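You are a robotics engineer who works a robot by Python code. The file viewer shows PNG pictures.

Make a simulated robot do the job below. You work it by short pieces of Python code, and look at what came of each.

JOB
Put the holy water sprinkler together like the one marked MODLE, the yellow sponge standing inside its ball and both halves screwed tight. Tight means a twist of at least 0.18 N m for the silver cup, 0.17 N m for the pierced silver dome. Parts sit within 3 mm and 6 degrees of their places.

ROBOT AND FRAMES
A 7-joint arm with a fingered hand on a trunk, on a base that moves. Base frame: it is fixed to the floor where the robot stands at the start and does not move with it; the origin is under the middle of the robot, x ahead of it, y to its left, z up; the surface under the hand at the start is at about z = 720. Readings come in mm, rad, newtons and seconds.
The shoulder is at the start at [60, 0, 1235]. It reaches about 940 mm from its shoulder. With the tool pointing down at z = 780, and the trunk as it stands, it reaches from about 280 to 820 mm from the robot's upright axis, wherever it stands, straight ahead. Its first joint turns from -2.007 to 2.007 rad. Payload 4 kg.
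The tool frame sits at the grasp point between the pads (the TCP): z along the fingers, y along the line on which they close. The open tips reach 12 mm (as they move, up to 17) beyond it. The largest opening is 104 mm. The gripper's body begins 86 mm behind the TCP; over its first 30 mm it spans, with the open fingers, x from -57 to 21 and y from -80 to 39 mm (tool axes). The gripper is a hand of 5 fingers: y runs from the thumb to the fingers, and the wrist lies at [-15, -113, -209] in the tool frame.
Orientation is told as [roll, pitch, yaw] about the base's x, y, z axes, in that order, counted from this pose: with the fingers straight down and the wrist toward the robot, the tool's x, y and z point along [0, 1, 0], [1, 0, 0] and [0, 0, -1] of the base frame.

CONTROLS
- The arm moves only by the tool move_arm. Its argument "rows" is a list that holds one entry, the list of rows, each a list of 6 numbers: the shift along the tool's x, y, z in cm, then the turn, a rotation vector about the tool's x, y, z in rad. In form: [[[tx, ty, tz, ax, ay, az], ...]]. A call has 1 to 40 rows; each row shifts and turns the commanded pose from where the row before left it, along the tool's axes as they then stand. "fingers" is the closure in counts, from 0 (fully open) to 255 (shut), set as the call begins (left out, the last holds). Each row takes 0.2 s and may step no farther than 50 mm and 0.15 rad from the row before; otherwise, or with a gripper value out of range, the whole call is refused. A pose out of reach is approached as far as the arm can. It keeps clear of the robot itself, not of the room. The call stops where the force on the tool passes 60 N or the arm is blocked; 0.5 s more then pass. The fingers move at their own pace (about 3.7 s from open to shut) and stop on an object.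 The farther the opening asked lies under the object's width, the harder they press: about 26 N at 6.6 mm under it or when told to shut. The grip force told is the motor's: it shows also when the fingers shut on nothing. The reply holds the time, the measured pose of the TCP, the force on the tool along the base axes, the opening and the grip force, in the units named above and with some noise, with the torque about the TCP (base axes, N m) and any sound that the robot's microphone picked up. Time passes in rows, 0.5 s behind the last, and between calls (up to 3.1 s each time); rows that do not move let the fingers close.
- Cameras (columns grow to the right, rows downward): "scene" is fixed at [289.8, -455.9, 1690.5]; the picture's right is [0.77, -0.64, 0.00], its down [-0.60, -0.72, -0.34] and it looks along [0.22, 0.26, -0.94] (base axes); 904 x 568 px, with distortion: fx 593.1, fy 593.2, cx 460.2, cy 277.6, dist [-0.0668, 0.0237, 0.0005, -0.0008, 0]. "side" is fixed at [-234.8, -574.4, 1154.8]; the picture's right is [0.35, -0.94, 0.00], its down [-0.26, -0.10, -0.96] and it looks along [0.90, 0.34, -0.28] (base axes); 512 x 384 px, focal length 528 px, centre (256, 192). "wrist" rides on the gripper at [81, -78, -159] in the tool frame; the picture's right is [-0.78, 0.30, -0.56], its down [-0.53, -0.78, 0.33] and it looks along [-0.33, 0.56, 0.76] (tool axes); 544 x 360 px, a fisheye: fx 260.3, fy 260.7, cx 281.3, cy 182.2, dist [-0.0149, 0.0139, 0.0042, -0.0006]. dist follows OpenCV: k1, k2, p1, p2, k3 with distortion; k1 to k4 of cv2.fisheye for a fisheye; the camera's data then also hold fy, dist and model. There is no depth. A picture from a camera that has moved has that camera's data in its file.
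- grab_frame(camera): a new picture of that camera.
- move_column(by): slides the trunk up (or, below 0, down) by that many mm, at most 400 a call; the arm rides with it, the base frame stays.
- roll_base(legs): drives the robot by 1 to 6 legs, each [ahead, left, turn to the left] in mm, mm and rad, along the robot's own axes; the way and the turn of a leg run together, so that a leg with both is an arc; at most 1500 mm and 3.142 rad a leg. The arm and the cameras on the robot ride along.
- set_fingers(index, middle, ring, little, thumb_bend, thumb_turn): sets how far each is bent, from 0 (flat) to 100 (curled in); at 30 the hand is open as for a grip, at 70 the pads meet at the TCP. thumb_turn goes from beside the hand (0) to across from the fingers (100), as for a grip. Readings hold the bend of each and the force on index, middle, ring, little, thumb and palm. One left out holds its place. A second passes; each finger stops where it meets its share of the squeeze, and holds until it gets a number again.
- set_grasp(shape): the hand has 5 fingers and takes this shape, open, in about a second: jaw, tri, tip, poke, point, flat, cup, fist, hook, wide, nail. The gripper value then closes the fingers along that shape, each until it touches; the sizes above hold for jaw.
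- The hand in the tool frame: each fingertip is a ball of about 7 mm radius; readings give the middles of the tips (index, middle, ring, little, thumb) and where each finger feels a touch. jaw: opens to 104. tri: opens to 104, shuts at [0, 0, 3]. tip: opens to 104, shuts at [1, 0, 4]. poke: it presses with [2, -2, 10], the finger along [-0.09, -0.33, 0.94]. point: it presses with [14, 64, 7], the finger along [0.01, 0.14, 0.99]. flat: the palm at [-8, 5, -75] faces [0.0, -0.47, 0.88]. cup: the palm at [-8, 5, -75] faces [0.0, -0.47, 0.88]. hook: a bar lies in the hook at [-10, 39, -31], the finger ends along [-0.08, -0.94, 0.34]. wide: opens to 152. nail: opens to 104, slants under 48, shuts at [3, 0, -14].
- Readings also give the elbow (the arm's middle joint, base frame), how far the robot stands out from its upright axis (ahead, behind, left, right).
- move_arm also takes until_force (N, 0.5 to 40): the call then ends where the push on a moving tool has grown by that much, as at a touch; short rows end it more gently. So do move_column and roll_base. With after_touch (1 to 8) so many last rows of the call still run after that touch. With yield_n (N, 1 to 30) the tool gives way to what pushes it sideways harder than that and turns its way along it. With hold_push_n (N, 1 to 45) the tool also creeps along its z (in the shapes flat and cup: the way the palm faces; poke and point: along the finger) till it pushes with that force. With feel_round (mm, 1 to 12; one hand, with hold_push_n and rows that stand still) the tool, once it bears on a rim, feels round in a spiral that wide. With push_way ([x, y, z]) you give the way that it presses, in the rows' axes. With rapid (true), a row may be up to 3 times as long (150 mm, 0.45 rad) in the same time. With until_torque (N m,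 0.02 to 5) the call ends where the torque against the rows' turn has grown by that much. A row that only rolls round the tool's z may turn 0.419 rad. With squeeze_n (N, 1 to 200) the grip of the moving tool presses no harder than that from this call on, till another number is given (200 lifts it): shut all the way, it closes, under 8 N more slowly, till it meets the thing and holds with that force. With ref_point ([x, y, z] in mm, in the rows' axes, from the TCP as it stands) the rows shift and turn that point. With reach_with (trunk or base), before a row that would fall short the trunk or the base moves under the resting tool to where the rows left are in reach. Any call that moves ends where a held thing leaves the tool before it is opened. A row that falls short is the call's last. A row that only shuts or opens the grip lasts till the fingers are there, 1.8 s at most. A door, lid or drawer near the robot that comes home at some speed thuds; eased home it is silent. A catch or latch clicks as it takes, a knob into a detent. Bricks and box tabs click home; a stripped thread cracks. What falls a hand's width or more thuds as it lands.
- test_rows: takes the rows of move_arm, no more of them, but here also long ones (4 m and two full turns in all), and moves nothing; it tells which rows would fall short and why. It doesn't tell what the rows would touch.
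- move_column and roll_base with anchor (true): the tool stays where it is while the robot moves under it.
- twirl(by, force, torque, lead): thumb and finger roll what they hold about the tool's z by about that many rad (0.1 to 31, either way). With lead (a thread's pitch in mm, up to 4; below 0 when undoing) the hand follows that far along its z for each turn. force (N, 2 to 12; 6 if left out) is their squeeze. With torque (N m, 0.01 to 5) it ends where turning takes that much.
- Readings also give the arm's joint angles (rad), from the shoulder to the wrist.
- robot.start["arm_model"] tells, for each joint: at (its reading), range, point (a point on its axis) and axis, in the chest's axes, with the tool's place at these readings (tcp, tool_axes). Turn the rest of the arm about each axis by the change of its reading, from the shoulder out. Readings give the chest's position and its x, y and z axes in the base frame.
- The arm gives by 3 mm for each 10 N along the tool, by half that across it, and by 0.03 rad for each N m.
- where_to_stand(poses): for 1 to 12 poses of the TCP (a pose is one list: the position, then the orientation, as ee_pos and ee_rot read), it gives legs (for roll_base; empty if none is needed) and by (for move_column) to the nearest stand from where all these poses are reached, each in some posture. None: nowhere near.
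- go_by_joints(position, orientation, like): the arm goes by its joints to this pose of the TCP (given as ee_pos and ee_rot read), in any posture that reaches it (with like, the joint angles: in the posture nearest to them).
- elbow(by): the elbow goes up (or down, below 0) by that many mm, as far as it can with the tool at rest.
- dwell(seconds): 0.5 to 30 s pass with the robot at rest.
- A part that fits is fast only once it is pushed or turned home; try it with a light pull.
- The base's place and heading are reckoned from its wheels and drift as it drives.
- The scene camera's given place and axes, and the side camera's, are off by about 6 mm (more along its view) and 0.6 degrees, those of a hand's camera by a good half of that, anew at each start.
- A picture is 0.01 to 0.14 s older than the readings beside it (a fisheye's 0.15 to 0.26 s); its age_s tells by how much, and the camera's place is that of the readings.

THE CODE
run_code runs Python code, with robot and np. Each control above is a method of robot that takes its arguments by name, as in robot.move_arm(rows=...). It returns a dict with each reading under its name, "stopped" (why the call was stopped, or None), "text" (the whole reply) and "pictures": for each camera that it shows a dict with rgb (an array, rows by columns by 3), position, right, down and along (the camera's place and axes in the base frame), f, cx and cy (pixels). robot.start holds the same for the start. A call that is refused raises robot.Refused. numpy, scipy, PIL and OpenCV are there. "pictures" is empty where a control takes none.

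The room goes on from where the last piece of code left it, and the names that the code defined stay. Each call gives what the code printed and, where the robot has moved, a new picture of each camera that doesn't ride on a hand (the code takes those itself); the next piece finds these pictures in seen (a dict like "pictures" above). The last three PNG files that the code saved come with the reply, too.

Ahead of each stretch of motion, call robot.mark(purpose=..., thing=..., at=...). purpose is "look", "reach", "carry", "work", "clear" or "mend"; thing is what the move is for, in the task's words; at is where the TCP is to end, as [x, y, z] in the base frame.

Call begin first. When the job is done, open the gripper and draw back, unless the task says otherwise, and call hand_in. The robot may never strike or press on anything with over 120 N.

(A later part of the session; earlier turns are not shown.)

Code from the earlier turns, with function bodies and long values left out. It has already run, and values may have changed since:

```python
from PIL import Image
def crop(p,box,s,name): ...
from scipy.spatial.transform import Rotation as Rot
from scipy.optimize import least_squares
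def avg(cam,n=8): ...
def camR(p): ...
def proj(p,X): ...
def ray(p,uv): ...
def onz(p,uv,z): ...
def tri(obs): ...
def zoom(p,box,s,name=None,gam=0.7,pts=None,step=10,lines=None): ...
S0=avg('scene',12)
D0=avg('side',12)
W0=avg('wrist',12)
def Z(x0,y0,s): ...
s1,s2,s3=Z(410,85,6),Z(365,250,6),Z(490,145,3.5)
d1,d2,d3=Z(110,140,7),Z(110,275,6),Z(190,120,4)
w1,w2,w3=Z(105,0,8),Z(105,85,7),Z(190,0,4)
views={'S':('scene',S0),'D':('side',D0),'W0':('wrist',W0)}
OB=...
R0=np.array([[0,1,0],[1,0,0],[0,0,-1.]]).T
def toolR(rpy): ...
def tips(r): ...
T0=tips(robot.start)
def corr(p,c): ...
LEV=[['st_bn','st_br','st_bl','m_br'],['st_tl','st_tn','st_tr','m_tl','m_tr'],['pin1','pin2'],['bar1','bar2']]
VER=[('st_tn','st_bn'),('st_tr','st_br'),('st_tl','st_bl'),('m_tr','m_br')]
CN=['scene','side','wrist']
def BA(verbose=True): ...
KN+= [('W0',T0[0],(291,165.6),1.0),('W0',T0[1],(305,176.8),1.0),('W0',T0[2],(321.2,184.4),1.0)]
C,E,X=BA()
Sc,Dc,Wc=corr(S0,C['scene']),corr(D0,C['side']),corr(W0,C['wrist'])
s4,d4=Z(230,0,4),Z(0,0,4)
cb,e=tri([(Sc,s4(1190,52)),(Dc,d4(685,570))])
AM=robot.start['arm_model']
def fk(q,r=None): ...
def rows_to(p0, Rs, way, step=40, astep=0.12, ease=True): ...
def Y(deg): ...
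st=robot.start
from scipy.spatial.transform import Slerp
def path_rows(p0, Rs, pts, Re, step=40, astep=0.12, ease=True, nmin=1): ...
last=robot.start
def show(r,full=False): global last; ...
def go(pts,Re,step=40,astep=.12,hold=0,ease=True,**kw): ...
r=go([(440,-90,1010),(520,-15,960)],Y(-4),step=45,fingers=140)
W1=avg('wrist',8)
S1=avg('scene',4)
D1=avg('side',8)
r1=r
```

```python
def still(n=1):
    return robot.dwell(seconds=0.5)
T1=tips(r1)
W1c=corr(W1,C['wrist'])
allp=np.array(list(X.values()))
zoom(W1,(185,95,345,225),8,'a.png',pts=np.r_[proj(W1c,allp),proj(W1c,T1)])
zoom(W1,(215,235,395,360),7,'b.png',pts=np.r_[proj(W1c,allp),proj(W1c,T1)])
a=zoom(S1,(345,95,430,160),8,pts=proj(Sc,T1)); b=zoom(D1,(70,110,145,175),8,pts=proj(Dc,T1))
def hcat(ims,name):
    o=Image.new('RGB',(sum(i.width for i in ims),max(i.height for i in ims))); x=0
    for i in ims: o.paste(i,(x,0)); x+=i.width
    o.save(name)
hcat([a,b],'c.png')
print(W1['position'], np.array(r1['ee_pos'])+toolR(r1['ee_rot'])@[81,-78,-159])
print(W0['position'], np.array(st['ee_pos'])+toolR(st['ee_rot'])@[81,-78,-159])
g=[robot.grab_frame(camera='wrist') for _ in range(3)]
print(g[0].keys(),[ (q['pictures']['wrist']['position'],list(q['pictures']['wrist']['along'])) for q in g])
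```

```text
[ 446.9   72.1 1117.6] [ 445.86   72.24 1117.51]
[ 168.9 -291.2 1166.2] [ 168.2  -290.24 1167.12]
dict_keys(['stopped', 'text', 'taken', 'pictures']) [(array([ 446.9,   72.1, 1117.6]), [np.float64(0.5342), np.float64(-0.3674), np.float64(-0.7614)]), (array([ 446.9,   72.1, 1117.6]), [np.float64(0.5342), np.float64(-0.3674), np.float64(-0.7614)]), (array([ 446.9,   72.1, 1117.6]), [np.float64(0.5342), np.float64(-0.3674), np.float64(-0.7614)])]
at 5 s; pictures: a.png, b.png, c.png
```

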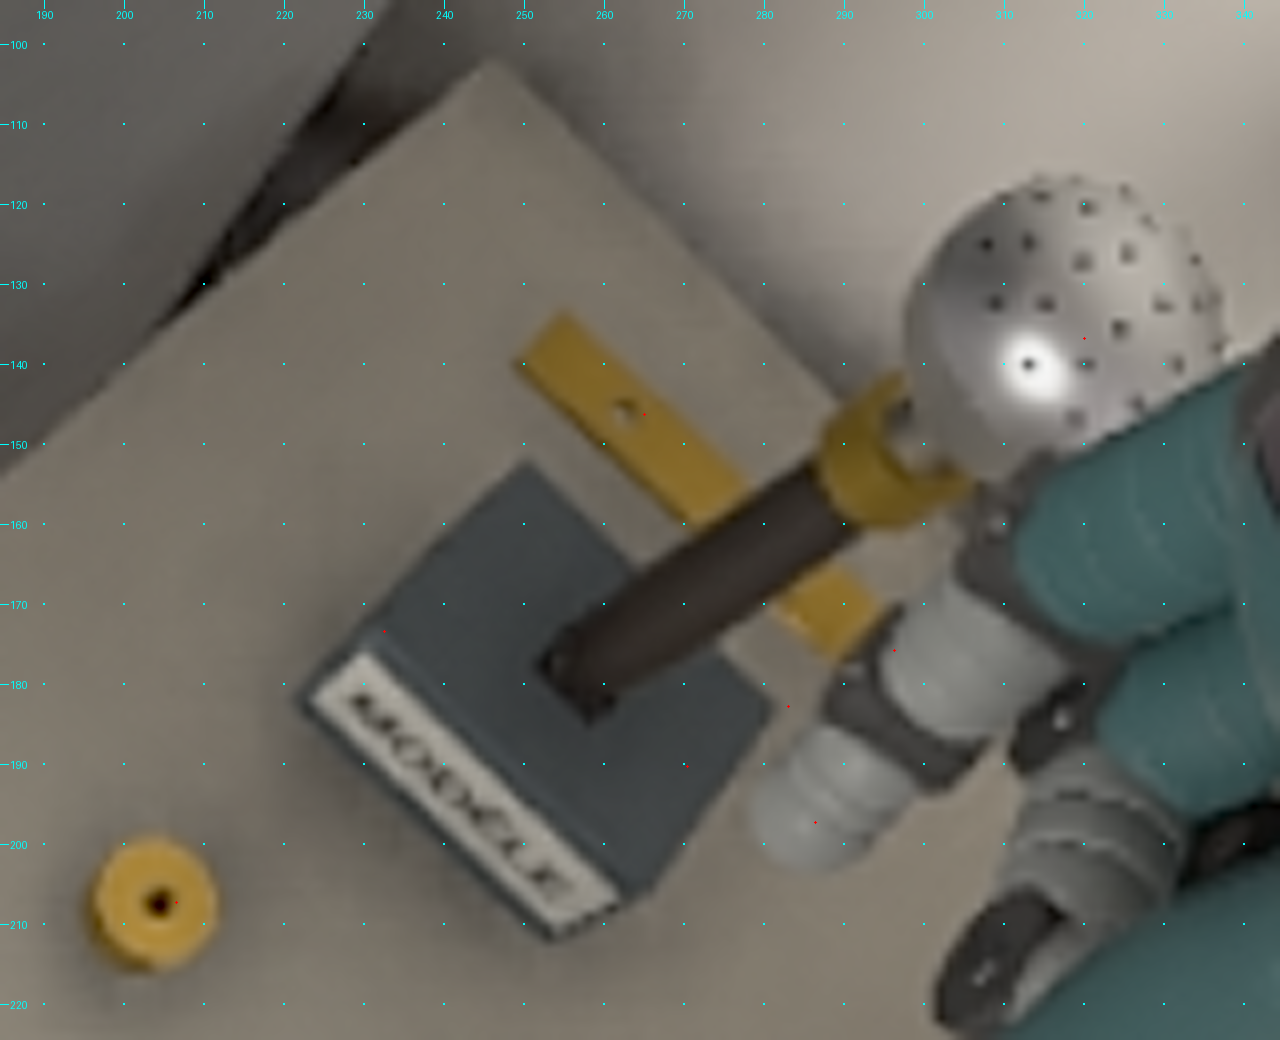

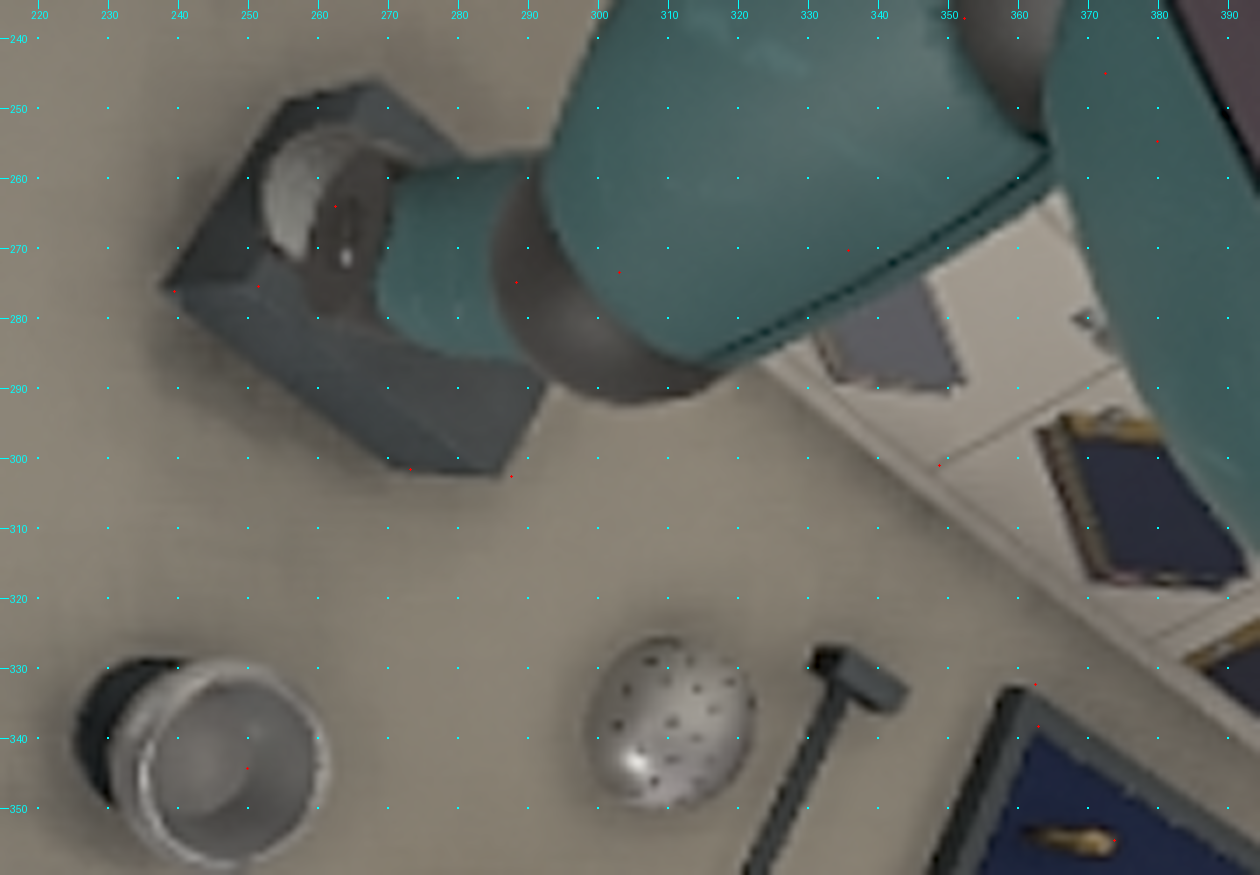

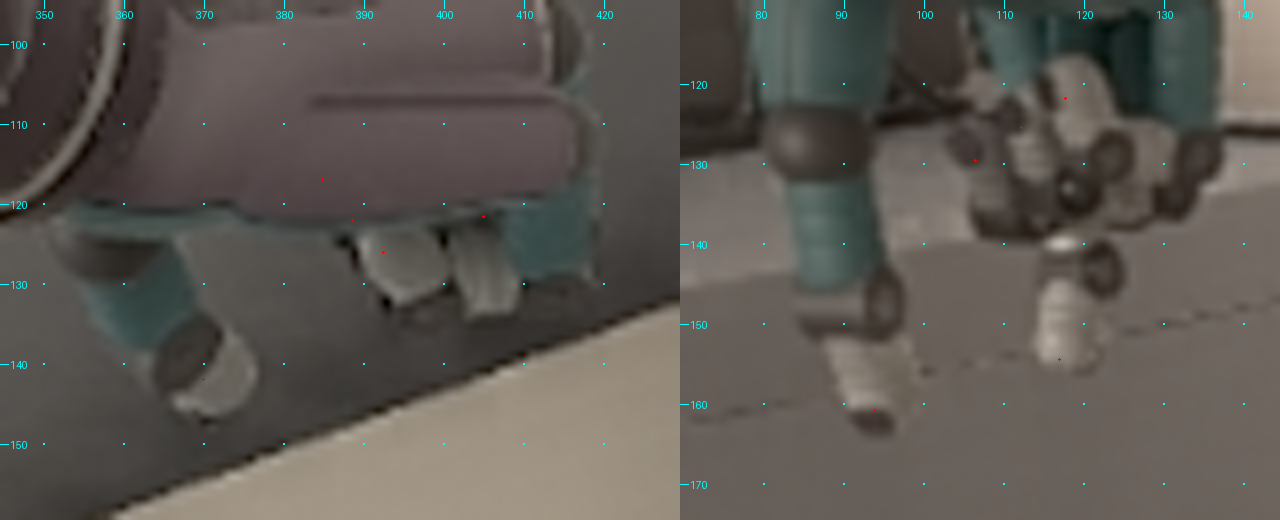

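```python
views['W1']=('wrist',W1)
a,b,f=Z(185,95,8),Z(215,235,7),Z(0,0,2.5)
for k,uv in {'collar':a(158,902),'bar1':a(626,412),'m_tl':a(365,629),'m_tr':a(773,706),'ball':a(1066,336),'st_bl':b(160,289),'st_tl':b(246,284),'st_bn':b(396,468),'st_tn':b(500,474),'cup':b(235,768),'pin2':b(1104,839),'p11':b(929,470),'tray':b(1023,687),'trayi':b(1030,729)}.items(): OB[k]['W1']=uv
OB['tab_f']={'S':s4(319,714),'D':d4(38,1157),'W1':f(192,674)}
OB['tab_b']={'S':s4(1200,387),'D':d4(745,886),'W1':a(492,55)}
OB['cab_f']={'S':s4(195,397),'W1':f(32,553)}
OB['m_bn']={'S':s1(397,659),'W1':a(555,944)}
OB['m_tb']={'S':s1(466,317),'W1':a(528,457)}; del OB['m_tb']
OB['m_bl']={'W0':w1(395,228),'W1':a(295,699)}
KN+=[('W1',T1[0],a(811,808),1.0),('D',T1[0],(118.2,152.3),1.0),('D',T1[4],(94.6,159.3),1.2),('S',T1[4],(371.3,141.3),1.0)]
C,E,X=BA()
Sc,Dc=corr(S0,C['scene']),corr(D0,C['side'])
V={v:corr(p,C[c]+E.get(v,0)) for v,(c,p) in views.items()}
for v,Xk,uv,sg in KN: print(v,proj(V[v],Xk)[0]-uv)
```

```text
rms 0.5070117723167166
scene [-0.32  6.08 -1.87] [0.06 0.05 0.13]
side [-0.56  2.49  3.73] [-0.05 -0.13  0.21]
wrist [ 0.07  2.65 -5.68] [ 0.05 -0.01  0.4 ]
W0 [-0.07 -0.04  0.02] [0.02 0.06 0.04]
W1 [ 0.07  0.12 -0.07] [-0.01 -0.06  0.01]
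collar [591.66   3.39 738.37] [1.07 0.87 1.19]
st_tl [514.96 -93.12 767.73] [0.88 0.72 0.87]
st_tn [ 494.02 -168.29  767.81] [0.88 0.68 0.87]
st_tr [ 550.42 -184.24  767.69] [0.98 0.69 0.88]
st_bn [ 494.   -168.29  724.29] [0.89 0.69 0.93]
st_br [ 550.5  -184.21  724.33] [0.99 0.7  0.94]
st_bl [514.97 -93.17 724.25] [0.9  0.74 0.94]
ball [670.49 -53.89 921.23] [0.99 0.73 0.92]
stud [ 530.77 -140.25  892.91] [1.   0.74 0.96]
bar1 [769.5  -54.44 728.21] [1.41 1.01 1.35]
bar2 [ 749.23 -141.83  728.21] [1.46 0.98 1.35]
m_tl [652.59  -7.3  767.64] [1.09 0.88 0.89]
m_tr [688.68 -98.62 767.66] [1.14 0.81 0.89]
m_br [688.64 -98.66 724.27] [1.15 0.83 0.95]
sponge [ 371.07 -222.44  751.13] [0.94 0.72 1.04]
cup [ 412.49 -125.3   765.06] [0.88 0.71 0.89]
pin1 [ 344.67 -401.38  767.44] [0.92 0.68 0.89]
pin2 [ 430.92 -425.97  767.27] [1.   0.72 0.89]
tray [ 479.   -413.39  733.06] [1.1  0.83 1.41]
trayi [ 465.31 -421.14  732.74] [1.11 0.88 1.43]
tab_f [416.4  140.69 721.92] [1.03 1.03 1.33]
tab_b [855.05  18.12 722.2 ] [1.78 1.19 1.64]
cab_f [432.53 170.31 916.27] [0.85 1.56 2.63]
m_bn [631.31 -84.06 726.66] [1.17 0.88 1.54]
m_bl [652.63  -7.84 725.92] [1.5  0.98 1.86]
D [0.25 0.01]
D [0.49 0.16]
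D [-0.42 -0.62]
D [0.86 0.17]
D [-0.17 -1.22]
W0 [-0.38 -0.17]
W0 [ 0.09 -0.19]
W0 [-0.37  0.14]
W1 [-0.08  1.07]
D [-0.38  1.17]
D [0.08 0.45]
S [-0.22  0.09]
at 5 s; pictures: none, as the robot has not moved
```

```python
robot.mark(purpose='reach',thing='brass collar of the sprinkler',at=[591.7,3.4,736])
r=go([(575,2,850),(591.7,3.4,768)],Y(-4),step=35,fingers=156,hold=1)
W2=avg('wrist',8); S2=avg('scene',4); D2=avg('side',8); r2=r
def look3(r,W,S,D,pts=(),half=(70,35,35),sc=(7,9,9),ctr=None):
    T=tips(r)[[0,4]]; P=np.r_[T,np.array(pts).reshape(-1,3)]; ctr=np.array(r['ee_pos'] if ctr is None else ctr); ims=[]
    for p,pc,h,s in zip((W,S,D),(corr(W,C['wrist']),Sc,Dc),half,sc):
        u,v=proj(pc,ctr)[0].astype(int); H,Wd=p['rgb'].shape[:2]
        box=(max(u-h,0),max(v-h,0),min(u+h,Wd),min(v+h,H)); print(box,s)
        ims.append(zoom(p,box,s,pts=proj(pc,P)))
    ims[0].save('a.png'); hcat(ims[1:],'b.png')
look3(r,W2,S2,D2,allp:=np.array(list(X.values())))
zoom(W2,(0,0,544,360),2.5,'c.png',step=40,pts=proj(corr(W2,C['wrist']),allp))
```

```text
time: 7.0
ee_pos: [590.9, 1.1, 768.0]
ee_rot: [0.003, 0.003, -0.072]
force: [0.1, -0.6, -0.3]
moment: [0.03, 0.01, 0.01]
opening: 40.2
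grip_force: 0.0
bend: [54.0, 93.0, 95.0, 96.0, 54.0, 100.0]
finger forces: [0.0, 0.0, 0.0, 0.0, 0.0, 0.0]
fingertips: [[-0.2, 26.2, 4.2], [-9.3, -4.0, -46.7], [-24.8, -7.0, -55.2], [-36.8, -8.4, -62.3], [0.4, -27.7, 3.1]]
joint angles: [-0.482, 1.48, -0.602, 1.595, -0.442, -0.532, 1.119]
joints allow a turn about the tool's z of: [2.967, -4.363]
--
(np.int64(207), np.int64(155), np.int64(347), np.int64(295)) 7
(np.int64(393), np.int64(128), np.int64(463), np.int64(198)) 9
(np.int64(94), np.int64(206), np.int64(164), np.int64(276)) 9
at 7 s; pictures: scene, side, a.png, b.png, c.png
```

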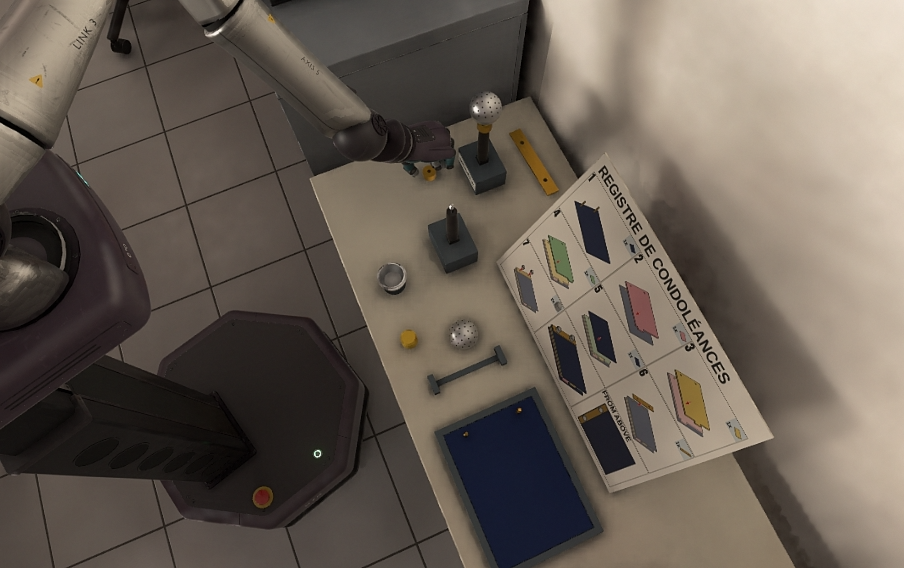

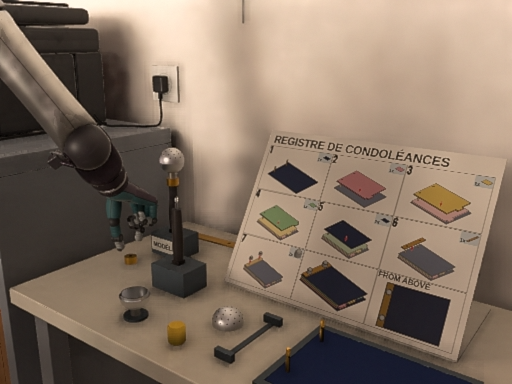

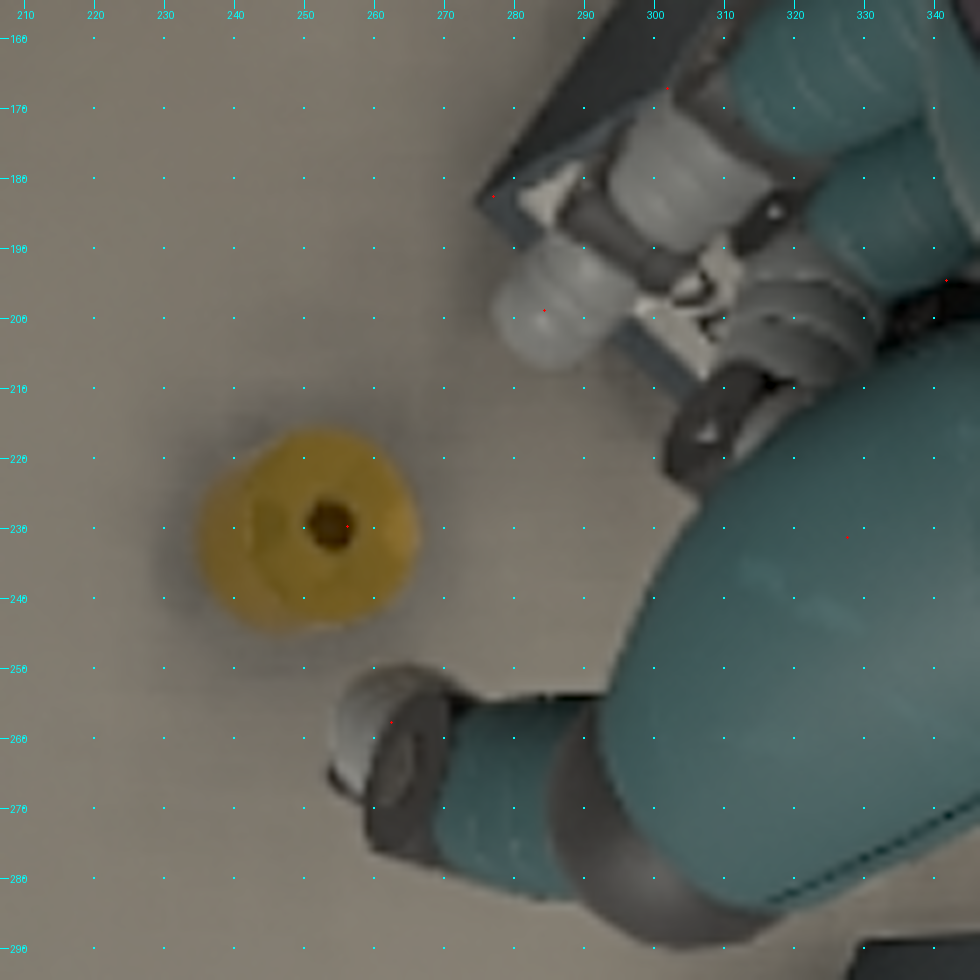

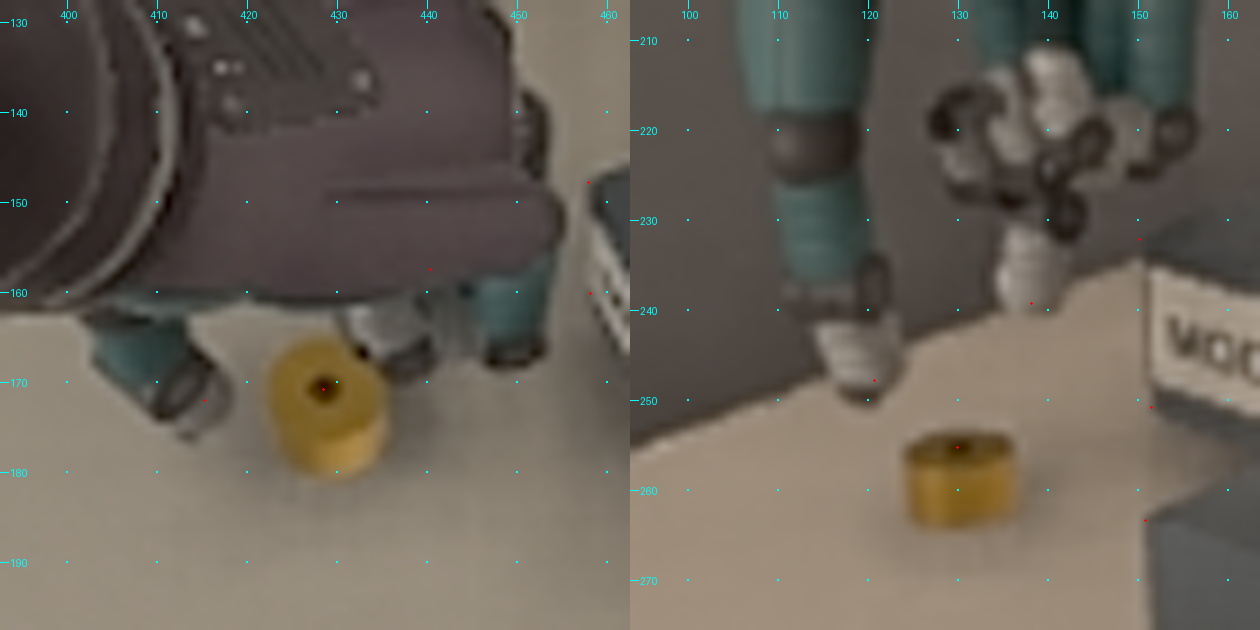

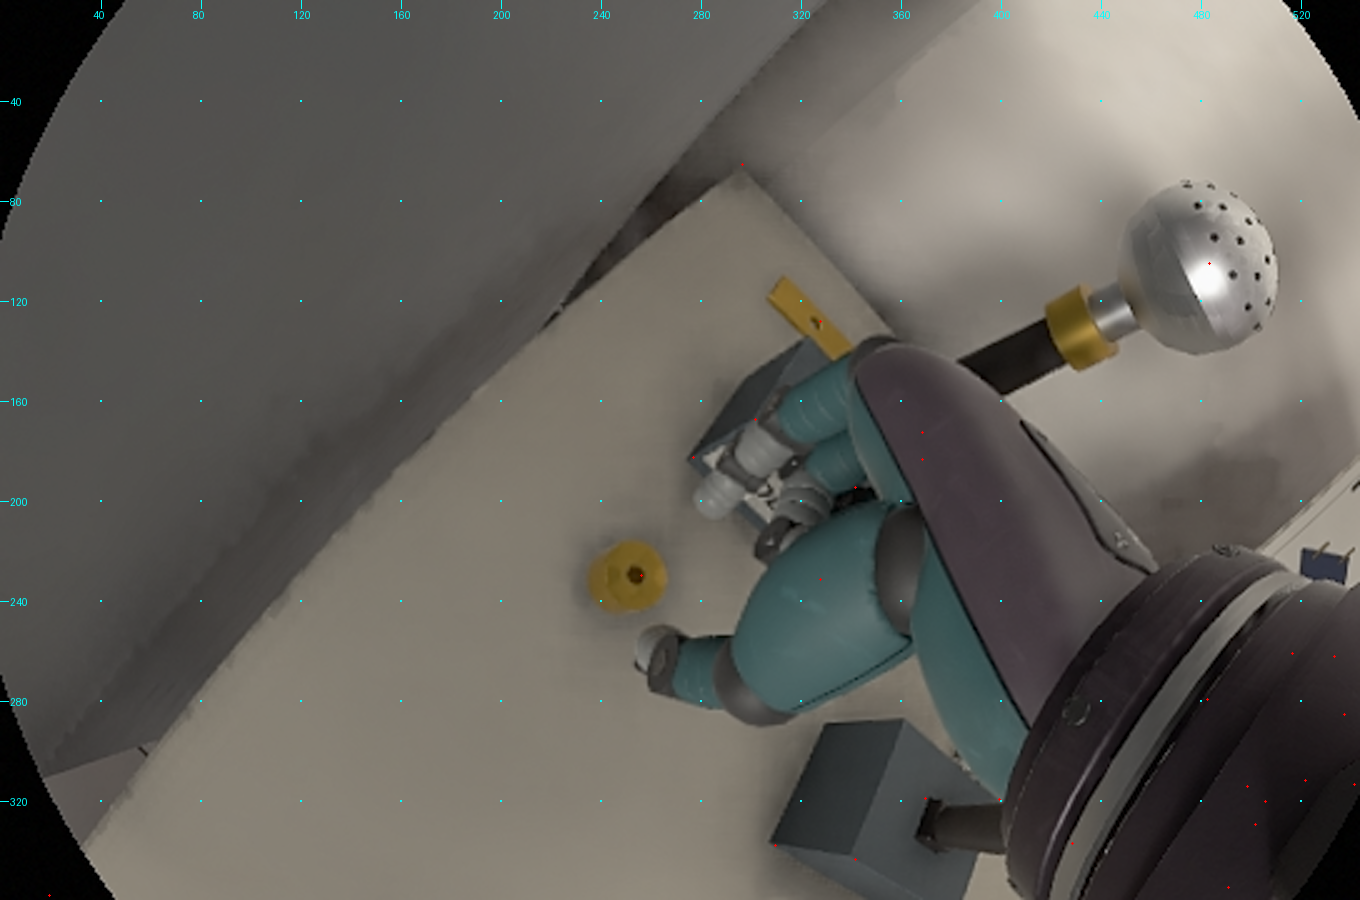

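```python
views['W2']=('wrist',W2); T2=tips(r2)
a=Z(207,155,7)
for k,uv in {'collar':a(331,525),'m_bl':a(474,203),'bar1':f(816,322),'ball':f(1198.5,267.5),'st_bl':f(769,842),'st_tl':f(850,854),'tab_b':f(741,168)}.items(): OB[k]['W2']=uv
OB['st_tb']={'S':s1(297,769),'W1':b(378,78),'W2':f(905,717)}
OB['st_bb']={'W1':b(285,100),'W2':f(825,722)}
LEV[0]+=['st_bb','m_bl']; LEV[1]+=['st_tb']; VER+=[('st_tb','st_bb')]
KN+=[('W2',T2[0],a(550,311),1.0),('D',T2[0],(138.2,237.1),1.0)]
import inspect
C,E,X=BA()
Sc,Dc=corr(S0,C['scene']),corr(D0,C['side'])
V={v:corr(p,C[c]+E.get(v,0)) for v,(c,p) in views.items()}
for v,Xk,uv,sg in KN: print(v,proj(V[v],Xk)[0]-uv)
for k in OB:
    if 'W2' in OB[k]: print(k,{v:(proj(V[v],X[k])[0]-uv).round(1) for v,uv in OB[k].items()})
for W,r in((W0,st),(W1,r1),(W2,r2)):
    Rt=toolR(r['ee_rot']); print(Rt.T@(W['position']-r['ee_pos']), (camR(W)@Rt).round(4).tolist())
```

```text
rms 0.589767896136094
scene [-0.05  4.42 -4.41] [0.19 0.06 0.14]
side [-0.77  1.56  0.76] [ 0.06 -0.17  0.27]
wrist [-0.42  2.17 -6.91] [ 0.13 -0.06  0.47]
W0 [0.01 0.11 0.04] [0.09 0.04 0.06]
W1 [-0.21  0.04  0.57] [-0.05  0.03 -0.02]
W2 [ 0.18 -0.08 -0.8 ] [-0.01 -0.08  0.02]
collar [592.01   4.24 735.89] [0.74 0.62 0.96]
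st_tl [515.29 -92.84 766.2 ] [0.69 0.57 0.72]
st_tn [ 494.06 -168.3   766.28] [0.73 0.58 0.73]
st_tr [ 550.73 -184.25  766.14] [0.82 0.6  0.74]
st_bn [ 494.06 -168.3   722.16] [0.74 0.59 0.78]
st_br [ 550.84 -184.22  722.17] [0.82 0.6  0.79]
st_bl [515.15 -92.81 722.04] [0.7  0.59 0.77]
ball [671.45 -53.38 919.71] [0.75 0.62 0.76]
stud [ 531.18 -139.82  891.69] [0.91 0.68 0.91]
bar1 [770.79 -53.93 725.89] [1.08 0.76 1.06]
bar2 [ 750.37 -141.72  725.89] [1.19 0.83 1.08]
m_tl [653.08  -6.75 766.07] [0.86 0.72 0.75]
m_tr [689.37 -98.38 766.1 ] [0.88 0.67 0.74]
m_br [689.36 -98.43 722.09] [0.9  0.68 0.79]
sponge [ 370.65 -222.57  749.68] [0.85 0.67 0.97]
cup [ 412.1  -125.16  763.65] [0.74 0.63 0.81]
pin1 [ 344.19 -402.22  766.35] [0.86 0.64 0.79]
pin2 [ 430.75 -426.94  766.18] [0.92 0.66 0.79]
tray [ 478.99 -414.39  731.69] [1.   0.77 1.29]
trayi [ 465.24 -422.18  731.39] [1.   0.83 1.3 ]
tab_f [415.95 141.96 719.75] [0.84 0.85 1.23]
tab_b [855.73  18.14 720.49] [1.4  0.88 1.27]
cab_f [432.24 172.01 915.01] [0.77 1.49 2.57]
m_bn [631.86 -83.76 724.67] [0.98 0.75 1.45]
m_bl [653.3   -7.3  722.12] [0.85 0.69 0.79]
st_tb [ 572.3  -109.06  766.25] [0.72 0.63 0.73]
st_bb [ 572.24 -108.95  722.04] [0.73 0.65 0.79]
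D [ 0.18 -0.11]
D [0.34 0.06]
D [-0.63 -0.69]
D [0.59 0.21]
D [ 0.02 -1.35]
W0 [-0.28 -0.33]
W0 [ 0.09 -0.39]
W0 [-0.47 -0.08]
W1 [0.95 1.56]
D [-0.12  0.62]
D [ 0.43 -0.1 ]
S [-0.09  0.25]
W2 [-1.14  0.16]
D [0.02 1.32]
collar {'S': array([-0.1,  0.2]), 'D': array([-0.2,  0.3]), 'W0': array([-0.2, -0.1]), 'W1': array([ 0. , -0.1]), 'W2': array([ 0.2, -0.1])}
st_tl {'S': array([0.2, 0.1]), 'D': array([ 0.1, -0.1]), 'W0': array([ 0.3, -0.3]), 'W1': array([-0.2, -0.1]), 'W2': array([-0.3,  0.5])}
st_bl {'D': array([0., 0.]), 'W0': array([-0.2, -0.2]), 'W1': array([-0.1, -0.1]), 'W2': array([ 0.3, -0.1])}
ball {'S': array([0.3, 0.1]), 'D': array([ 0. , -0.1]), 'W1': array([-0.3,  0.3]), 'W2': array([ 0.1, -0.2])}
bar1 {'S': array([ 0.1, -0.2]), 'W0': array([-0.5,  0. ]), 'W1': array([0.2, 0.1]), 'W2': array([0. , 0.1])}
tab_b {'S': array([-0.2, -0.3]), 'D': array([0.3, 0. ]), 'W1': array([0.4, 0.5]), 'W2': array([-0.3, -0.2])}
m_bl {'W0': array([0.1, 0.3]), 'W1': array([-0.5,  0.5]), 'W2': array([ 0.2, -0.3])}
st_tb {'S': array([ 0.2, -0. ]), 'W1': array([-0.1, -0.4]), 'W2': array([-0.3,  0.4])}
st_bb {'W1': array([-0. , -0.2]), 'W2': array([0.3, 0.1])}
[  80.04  -77.3  -158.08] [[-0.7778, 0.2958, -0.5545], [-0.5338, -0.7765, 0.3347], [-0.3316, 0.5564, 0.7619]]
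[  80.93  -76.95 -159.09] [[-0.7765, 0.2971, -0.5556], [-0.5353, -0.7762, 0.3331], [-0.3323, 0.5561, 0.7618]]
[  80.85  -77.46 -158.33] [[-0.7745, 0.2961, -0.559], [-0.5355, -0.7772, 0.3304], [-0.3366, 0.5552, 0.7606]]
at 7 s; pictures: none, as the robot has not moved
```

```python
r=go([(592.3,4.2,735)],Y(-4),step=8,until_force=4,hold=1)
W3=avg('wrist',6); S3=avg('scene',3); D3=avg('side',4)
look3(r,W3,S3,D3,[X['collar']])
```

```text
time: 9.2
ee_pos: [593.5, 3.3, 735.8]
ee_rot: [-0.006, -0.003, -0.075]
force: [-0.2, -0.4, 0.5]
moment: [-0.04, 0.0, -0.03]
opening: 40.2
grip_force: 0.1
bend: [54.0, 93.0, 95.0, 96.0, 54.0, 100.0]
finger forces: [0.0, 0.0, 0.0, 0.0, 0.1, 0.0]
fingertips: [[-0.2, 26.2, 4.2], [-9.3, -4.0, -46.7], [-24.8, -7.0, -55.2], [-36.8, -8.4, -62.3], [0.4, -27.7, 3.1]]
joint angles: [-0.487, 1.573, -0.599, 1.52, -0.365, -0.525, 1.096]
joints allow a turn about the tool's z of: [2.793, -2.618]
--
(np.int64(208), np.int64(153), np.int64(348), np.int64(293)) 7
(np.int64(394), np.int64(135), np.int64(464), np.int64(205)) 9
(np.int64(95), np.int64(220), np.int64(165), np.int64(290)) 9
at 9 s; pictures: scene, side, a.png, b.png
```

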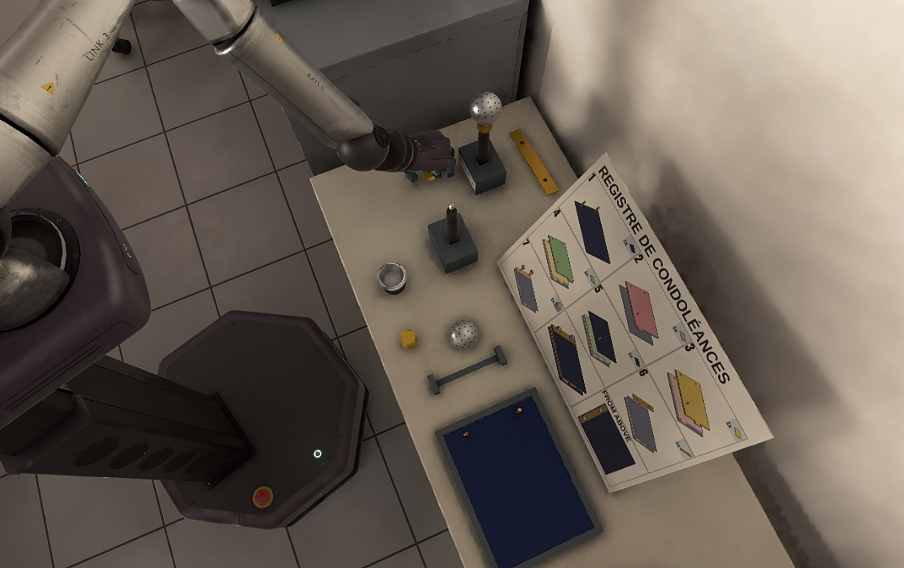

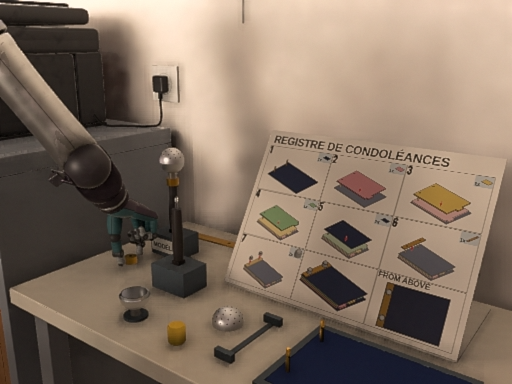

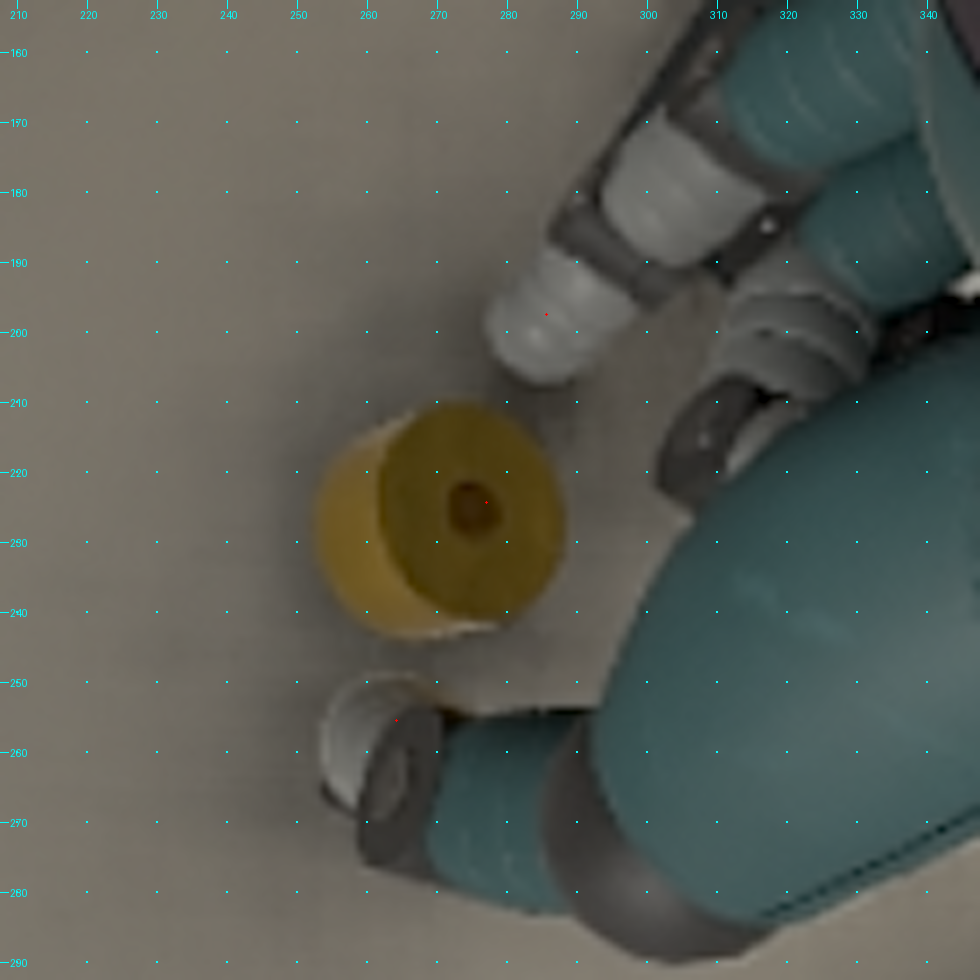

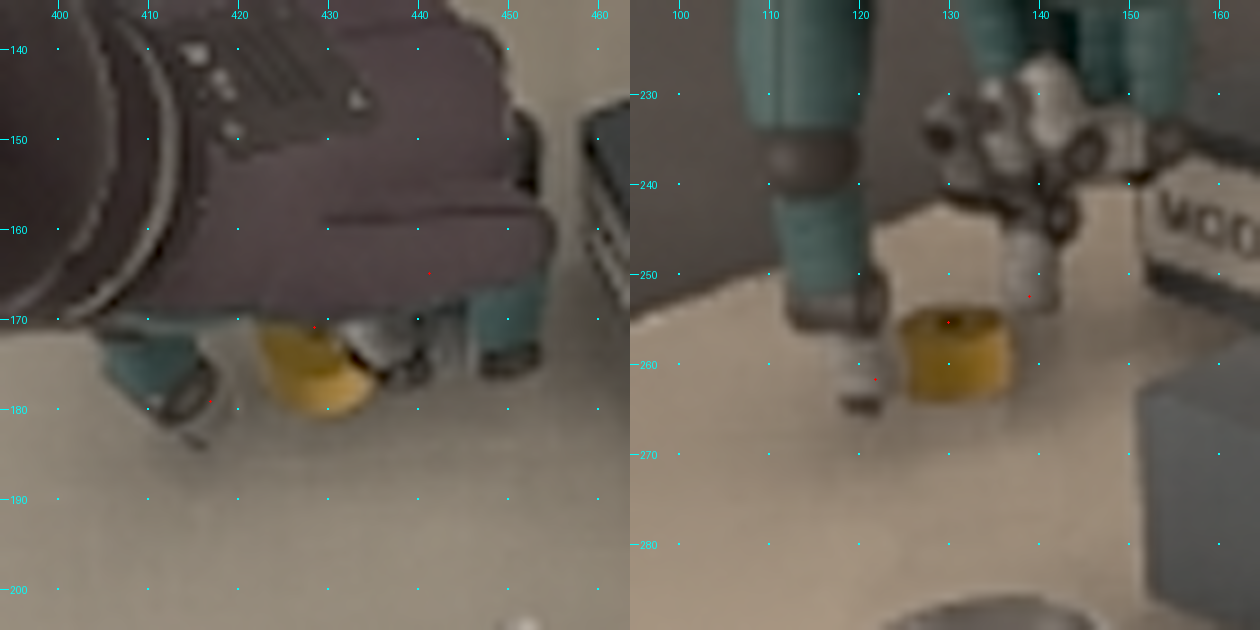

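```python
r3=r
RD={'W0':st,'W1':r1,'W2':r2,'W3':r3}; views['W3']=('wrist',W3)
a=Z(208,153,7); OB['collar']['W3']=a(472,510)
CP=np.array([80.8,-77.6,-158.7]); CR=Rot.from_matrix([camR(views[v][1])@toolR(RD[v]['ee_rot']) for v in RD]).mean().as_matrix()
def wcam(tp,tR,c):
    q={k:W0[k] for k in('f','fy','cx','cy','dist','model')}; q['position']=tp+tR@CP; q['right'],q['down'],q['along']=CR@tR.T
    return corr(q,c)
def pose_of(r,W):
    Ra=toolR(r['ee_rot']); Rb=camR(W).T@CR; Rm=Rot.from_matrix([Ra,Rb]).mean().as_matrix()
    return (np.array(r['ee_pos'])+W['position']-Rb@CP)/2,Rm
for v in RD:
    W=views[v][1]; Rb=camR(W).T@CR; p,Rf,_=fk(RD[v]['joint angles'],RD[v]); print(v,RD[v]['ee_pos'],W['position']-Rb@CP,p,RD[v]['ee_rot'],Rot.from_matrix(Rb@R0.T).as_euler('xyz').round(3).tolist())
# fingertip sightings: (pose, camera, finger, uv, sigma)
FT=[('W0','D',i,d3(*q),1.0) for i,q in enumerate([(243,223),(302,231),(360,224),(407,161),(84,337)])]
FT+=[('W0','W0',0,(291,165.6),.7),('W0','W0',1,(305,176.8),.7),('W0','W0',2,(321.2,184.4),.7),('W1','W1',0,Z(185,95,8)(812,808),.7),('W1','D',0,(118.2,152.3),1.0),('W1','D',4,(94.6,159.3),1.2),('W1','S',4,(371.3,141.3),1.0),('W2','W2',0,Z(207,155,7)(550,311),.7),('W2','D',0,(138.2,237.1),1.0),('W3','W3',0,a(543,325),.7),('W3','D',0,(139,251),1.)]
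def BA2(verbose=True):
    global C,X,TP,V,Sc,Dc
    P0={v:pose_of(RD[v],views[v][1]) for v in RD}; wv=list(RD)
    names=list(OB); X0=np.array([X[k] if k in X else tri([(views[v][1],uv) for v,uv in OB[k].items()])[0] for k in names])
    def unpack(x):
        C={c:x[6*i:6*i+6] for i,c in enumerate(CN)}; E={v:x[18+6*i:24+6*i] for i,v in enumerate(wv)}
        TP={v:(P0[v][0]+E[v][:3],Rot.from_rotvec(E[v][3:]).as_matrix()@P0[v][1]) for v in wv}
        V={v:wcam(*TP[v],C['wrist']) for v in wv}; V['S']=corr(S0,C['scene']); V['D']=corr(D0,C['side'])
        return C,E,dict(zip(names,x[18+6*len(wv):].reshape(-1,3))),TP,V
    def res(x):
        C,E,X,TP,V=unpack(x); r=[]
        for v in V:
            ks=[k for k in names if v in OB[k]]
            if ks: r+=list(((proj(V[v],[X[k] for k in ks])-np.array([OB[k][v] for k in ks]))/0.3).ravel())
        for pv,v,i,uv,sg in FT: r+=list((proj(V[v],TP[pv][0]+TP[pv][1]@RD[pv]['fingertips'][i])[0]-uv)/sg)
        for g in LEV:
            z=np.array([X[k][2] for k in g]); r+=list((z-z.mean())/0.2)
        for a,b in VER: r+=list((X[a][:2]-X[b][:2])/0.3)
        for c in CN:
            f=0.6 if c=='wrist' else 1
            r+=list(C[c][:3]/(np.array([4,4,9])*f))+list(C[c][3:]/(0.007*f))
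        for v in wv: r+=list(E[v][:3]/0.5)+list(E[v][3:]/0.002)
        return np.array(r)
    s=least_squares(res,np.r_[np.zeros(18+6*len(wv)),X0.ravel()],loss='soft_l1',f_scale=2,x_scale='jac')
    C,E,X,TP,V=unpack(s.x); Sc,Dc=V['S'],V['D']
    print('rms',np.sqrt(np.mean(s.fun**2)))
    for c in CN: print(c,C[c][:3],np.degrees(C[c][3:]))
    for v in wv: print(v,E[v][:3],np.degrees(E[v][3:]),TP[v][0],np.degrees(Rot.from_matrix(TP[v][1]@R0.T).as_euler('xyz')))
    for k in('collar','stud','ball','cup','sponge','st_bl','st_tl'): print(k,X[k])
    if verbose: print([(v,(proj(V[v],TP[pv][0]+TP[pv][1]@RD[pv]['fingertips'][i])[0]-uv).round(1).tolist()) for pv,v,i,uv,sg in FT])
BA2()
print('collar top in tool',TP['W3'][1].T@(X['collar']-TP['W3'][0]))
zoom(W3,(0,0,544,360),2.5,'c.png',step=40,pts=proj(V['W3'],np.array(list(X.values()))))
```

```text
W0 [246.2, -371.4, 1008.2] [ 246.61 -371.77 1007.44] [ 245.27 -370.52 1007.99] [-0.001, 0.0, 0.0] [0.002, -0.001, -0.0]
W1 [518.6, -13.5, 958.5] [519.33 -13.23 958.83] [517.98 -12.28 960.48] [0.002, -0.002, -0.067] [0.003, -0.002, -0.066]
W2 [590.9, 1.1, 768.0] [590.86   0.51 767.88] [591.09   2.9  768.75] [0.003, 0.003, -0.072] [-0.001, 0.003, -0.073]
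W3 [593.5, 3.3, 735.8] [591.39   3.38 736.08] [592.21   4.33 735.89] [-0.006, -0.003, -0.075] [-0.006, -0.003, -0.075]
rms 0.633410716498308
scene [ 0.06  5.17 -4.43] [0.17 0.06 0.15]
side [-0.28  3.23  0.09] [ 0.01 -0.15  0.27]
wrist [-0.24  2.53 -6.38] [ 0.11 -0.01  0.44]
W0 [-0.35 -0.31 -0.47] [0.01 0.12 0.01] [ 246.06 -371.89 1007.35] [ 0.02  0.1  -0.  ]
W1 [ 0.5   0.54 -0.8 ] [ 0.02 -0.09  0.06] [519.47 -12.82 957.86] [ 0.17 -0.21 -3.76]
W2 [-0.32  0.27  1.  ] [-0.09 -0.02 -0.01] [590.57   1.08 768.94] [-0.02  0.16 -4.16]
W3 [ 0.24 -0.42  0.43] [-0. -0.  0.] [592.69   2.91 736.37] [-0.34 -0.17 -4.29]
collar [592.18   4.39 734.79]
stud [ 531.26 -139.9   890.82]
ball [671.36 -53.44 919.15]
cup [ 412.14 -125.16  762.52]
sponge [ 370.65 -222.69  748.46]
st_bl [515.15 -92.81 721.  ]
st_tl [515.31 -92.86 765.26]
[('D', [0.3, -0.2]), ('D', [0.4, -0.0]), ('D', [-0.6, -0.8]), ('D', [0.7, 0.1]), ('D', [0.1, -0.8]), ('W0', [-0.4, -0.0]), ('W0', [-0.1, -0.1]), ('W0', [-0.7, 0.2]), ('W1', [0.6, -0.0]), ('D', [-0.2, 0.4]), ('D', [0.5, -0.3]), ('S', [0.1, -0.4]), ('W2', [0.0, 0.2]), ('D', [-0.1, 0.6]), ('W3', [0.0, 0.2]), ('D', [-0.1, 1.0])]
collar top in tool [ 1.44 -0.62  1.57]
at 9 s; pictures: c.png
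```

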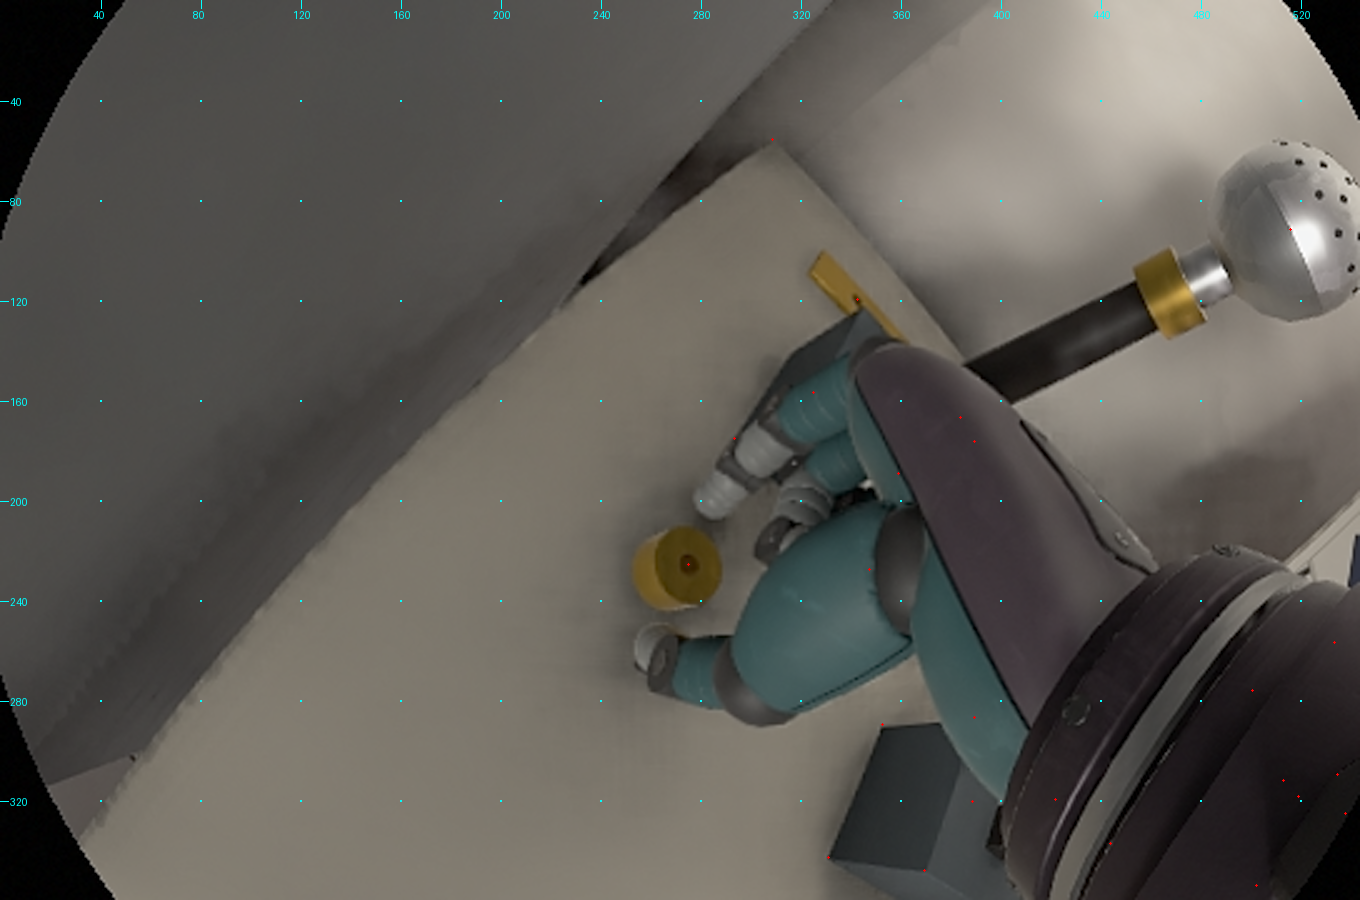

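```python
r=show(robot.move_arm(rows=[[[.13,0,.32,0,0,0]]],until_force=3))
r=show(robot.move_arm(rows=[[[0]*6]],fingers=255,squeeze_n=10))
W4=avg('wrist',6); S4=avg('scene',3); D4=avg('side',4); r4=r
def look3(r,W,S,D,pts=(),tpts=(),half=(70,35,35),sc=(7,9,9),ctr=None,gam=.7):
    tp,tR=pose_of(r,W)
    P=np.r_[tp+np.r_[np.array(r['fingertips'])[[0,4]],np.array(tpts).reshape(-1,3)]@tR.T,np.array(pts).reshape(-1,3)]; ctr=tp if ctr is None else ctr; ims=[]
    for p,pc,h,s in zip((W,S,D),(wcam(tp,tR,C['wrist']),Sc,Dc),half,sc):
        u,v=[int(t) for t in proj(pc,ctr)[0]]; H,Wd=p['rgb'].shape[:2]
        box=(max(u-h,0),max(v-h,0),min(u+h,Wd),min(v+h,H)); print(box,s)
        ims.append(zoom(p,box,s,pts=proj(pc,P),gam=gam))
    ims[0].save('a.png'); hcat(ims[1:],'b.png'); print('pose',tp,np.degrees(Rot.from_matrix(tR@R0.T).as_euler('xyz')))
look3(r,W4,S4,D4,[X['collar']])
```

```text
time: 9.9
ee_pos: [593.0, 6.0, 733.2]
ee_rot: [-0.006, -0.003, -0.075]
force: [-0.2, 0.6, -0.7]
moment: [-0.01, 0.0, 0.01]
opening: 40.2
grip_force: 0.0
bend: [54.0, 93.0, 95.0, 96.0, 54.0, 100.0]
finger forces: [0.0, 0.1, 0.0, 0.1, 0.1, 0.0]
fingertips: [[-0.2, 26.2, 4.2], [-9.3, -4.0, -46.7], [-24.8, -7.0, -55.2], [-36.8, -8.4, -62.3], [0.4, -27.7, 3.1]]
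joint angles: [-0.489, 1.58, -0.597, 1.513, -0.358, -0.524, 1.094]
joints allow a turn about the tool's z of: [2.618, -2.618]
--
time: 11.7
ee_pos: [592.8, 5.9, 732.9]
ee_rot: [-0.006, -0.003, -0.075]
force: [0.1, 0.2, 0.6]
mean force: [0.15, -0.08, 0.25]
moment: [-0.01, -0.03, 0.01]
opening: 16.5
grip_force: 9.8
bend: [64.0, 97.0, 99.0, 100.0, 61.0, 100.0]
finger forces: [8.9, 0.1, 0.1, 0.1, 9.0, 0.0]
fingertips: [[0.7, 14.4, 4.1], [-8.6, -3.3, -53.7], [-25.2, -7.1, -60.7], [-36.5, -8.4, -67.6], [0.3, -19.7, 3.4]]
touch: [[-0.3, 8.3, 3.7], -, -, -, [0.0, -13.7, 3.1]]
joint angles: [-0.489, 1.58, -0.597, 1.513, -0.358, -0.524, 1.094]
joints allow a turn about the tool's z of: [2.618, -2.618]
--
(207, 155, 347, 295) 7
(393, 135, 463, 205) 9
(94, 221, 164, 291) 9
pose [592.73   5.74 732.92] [-0.34 -0.19 -4.25]
at 12 s; pictures: scene, side, a.png, b.png
```

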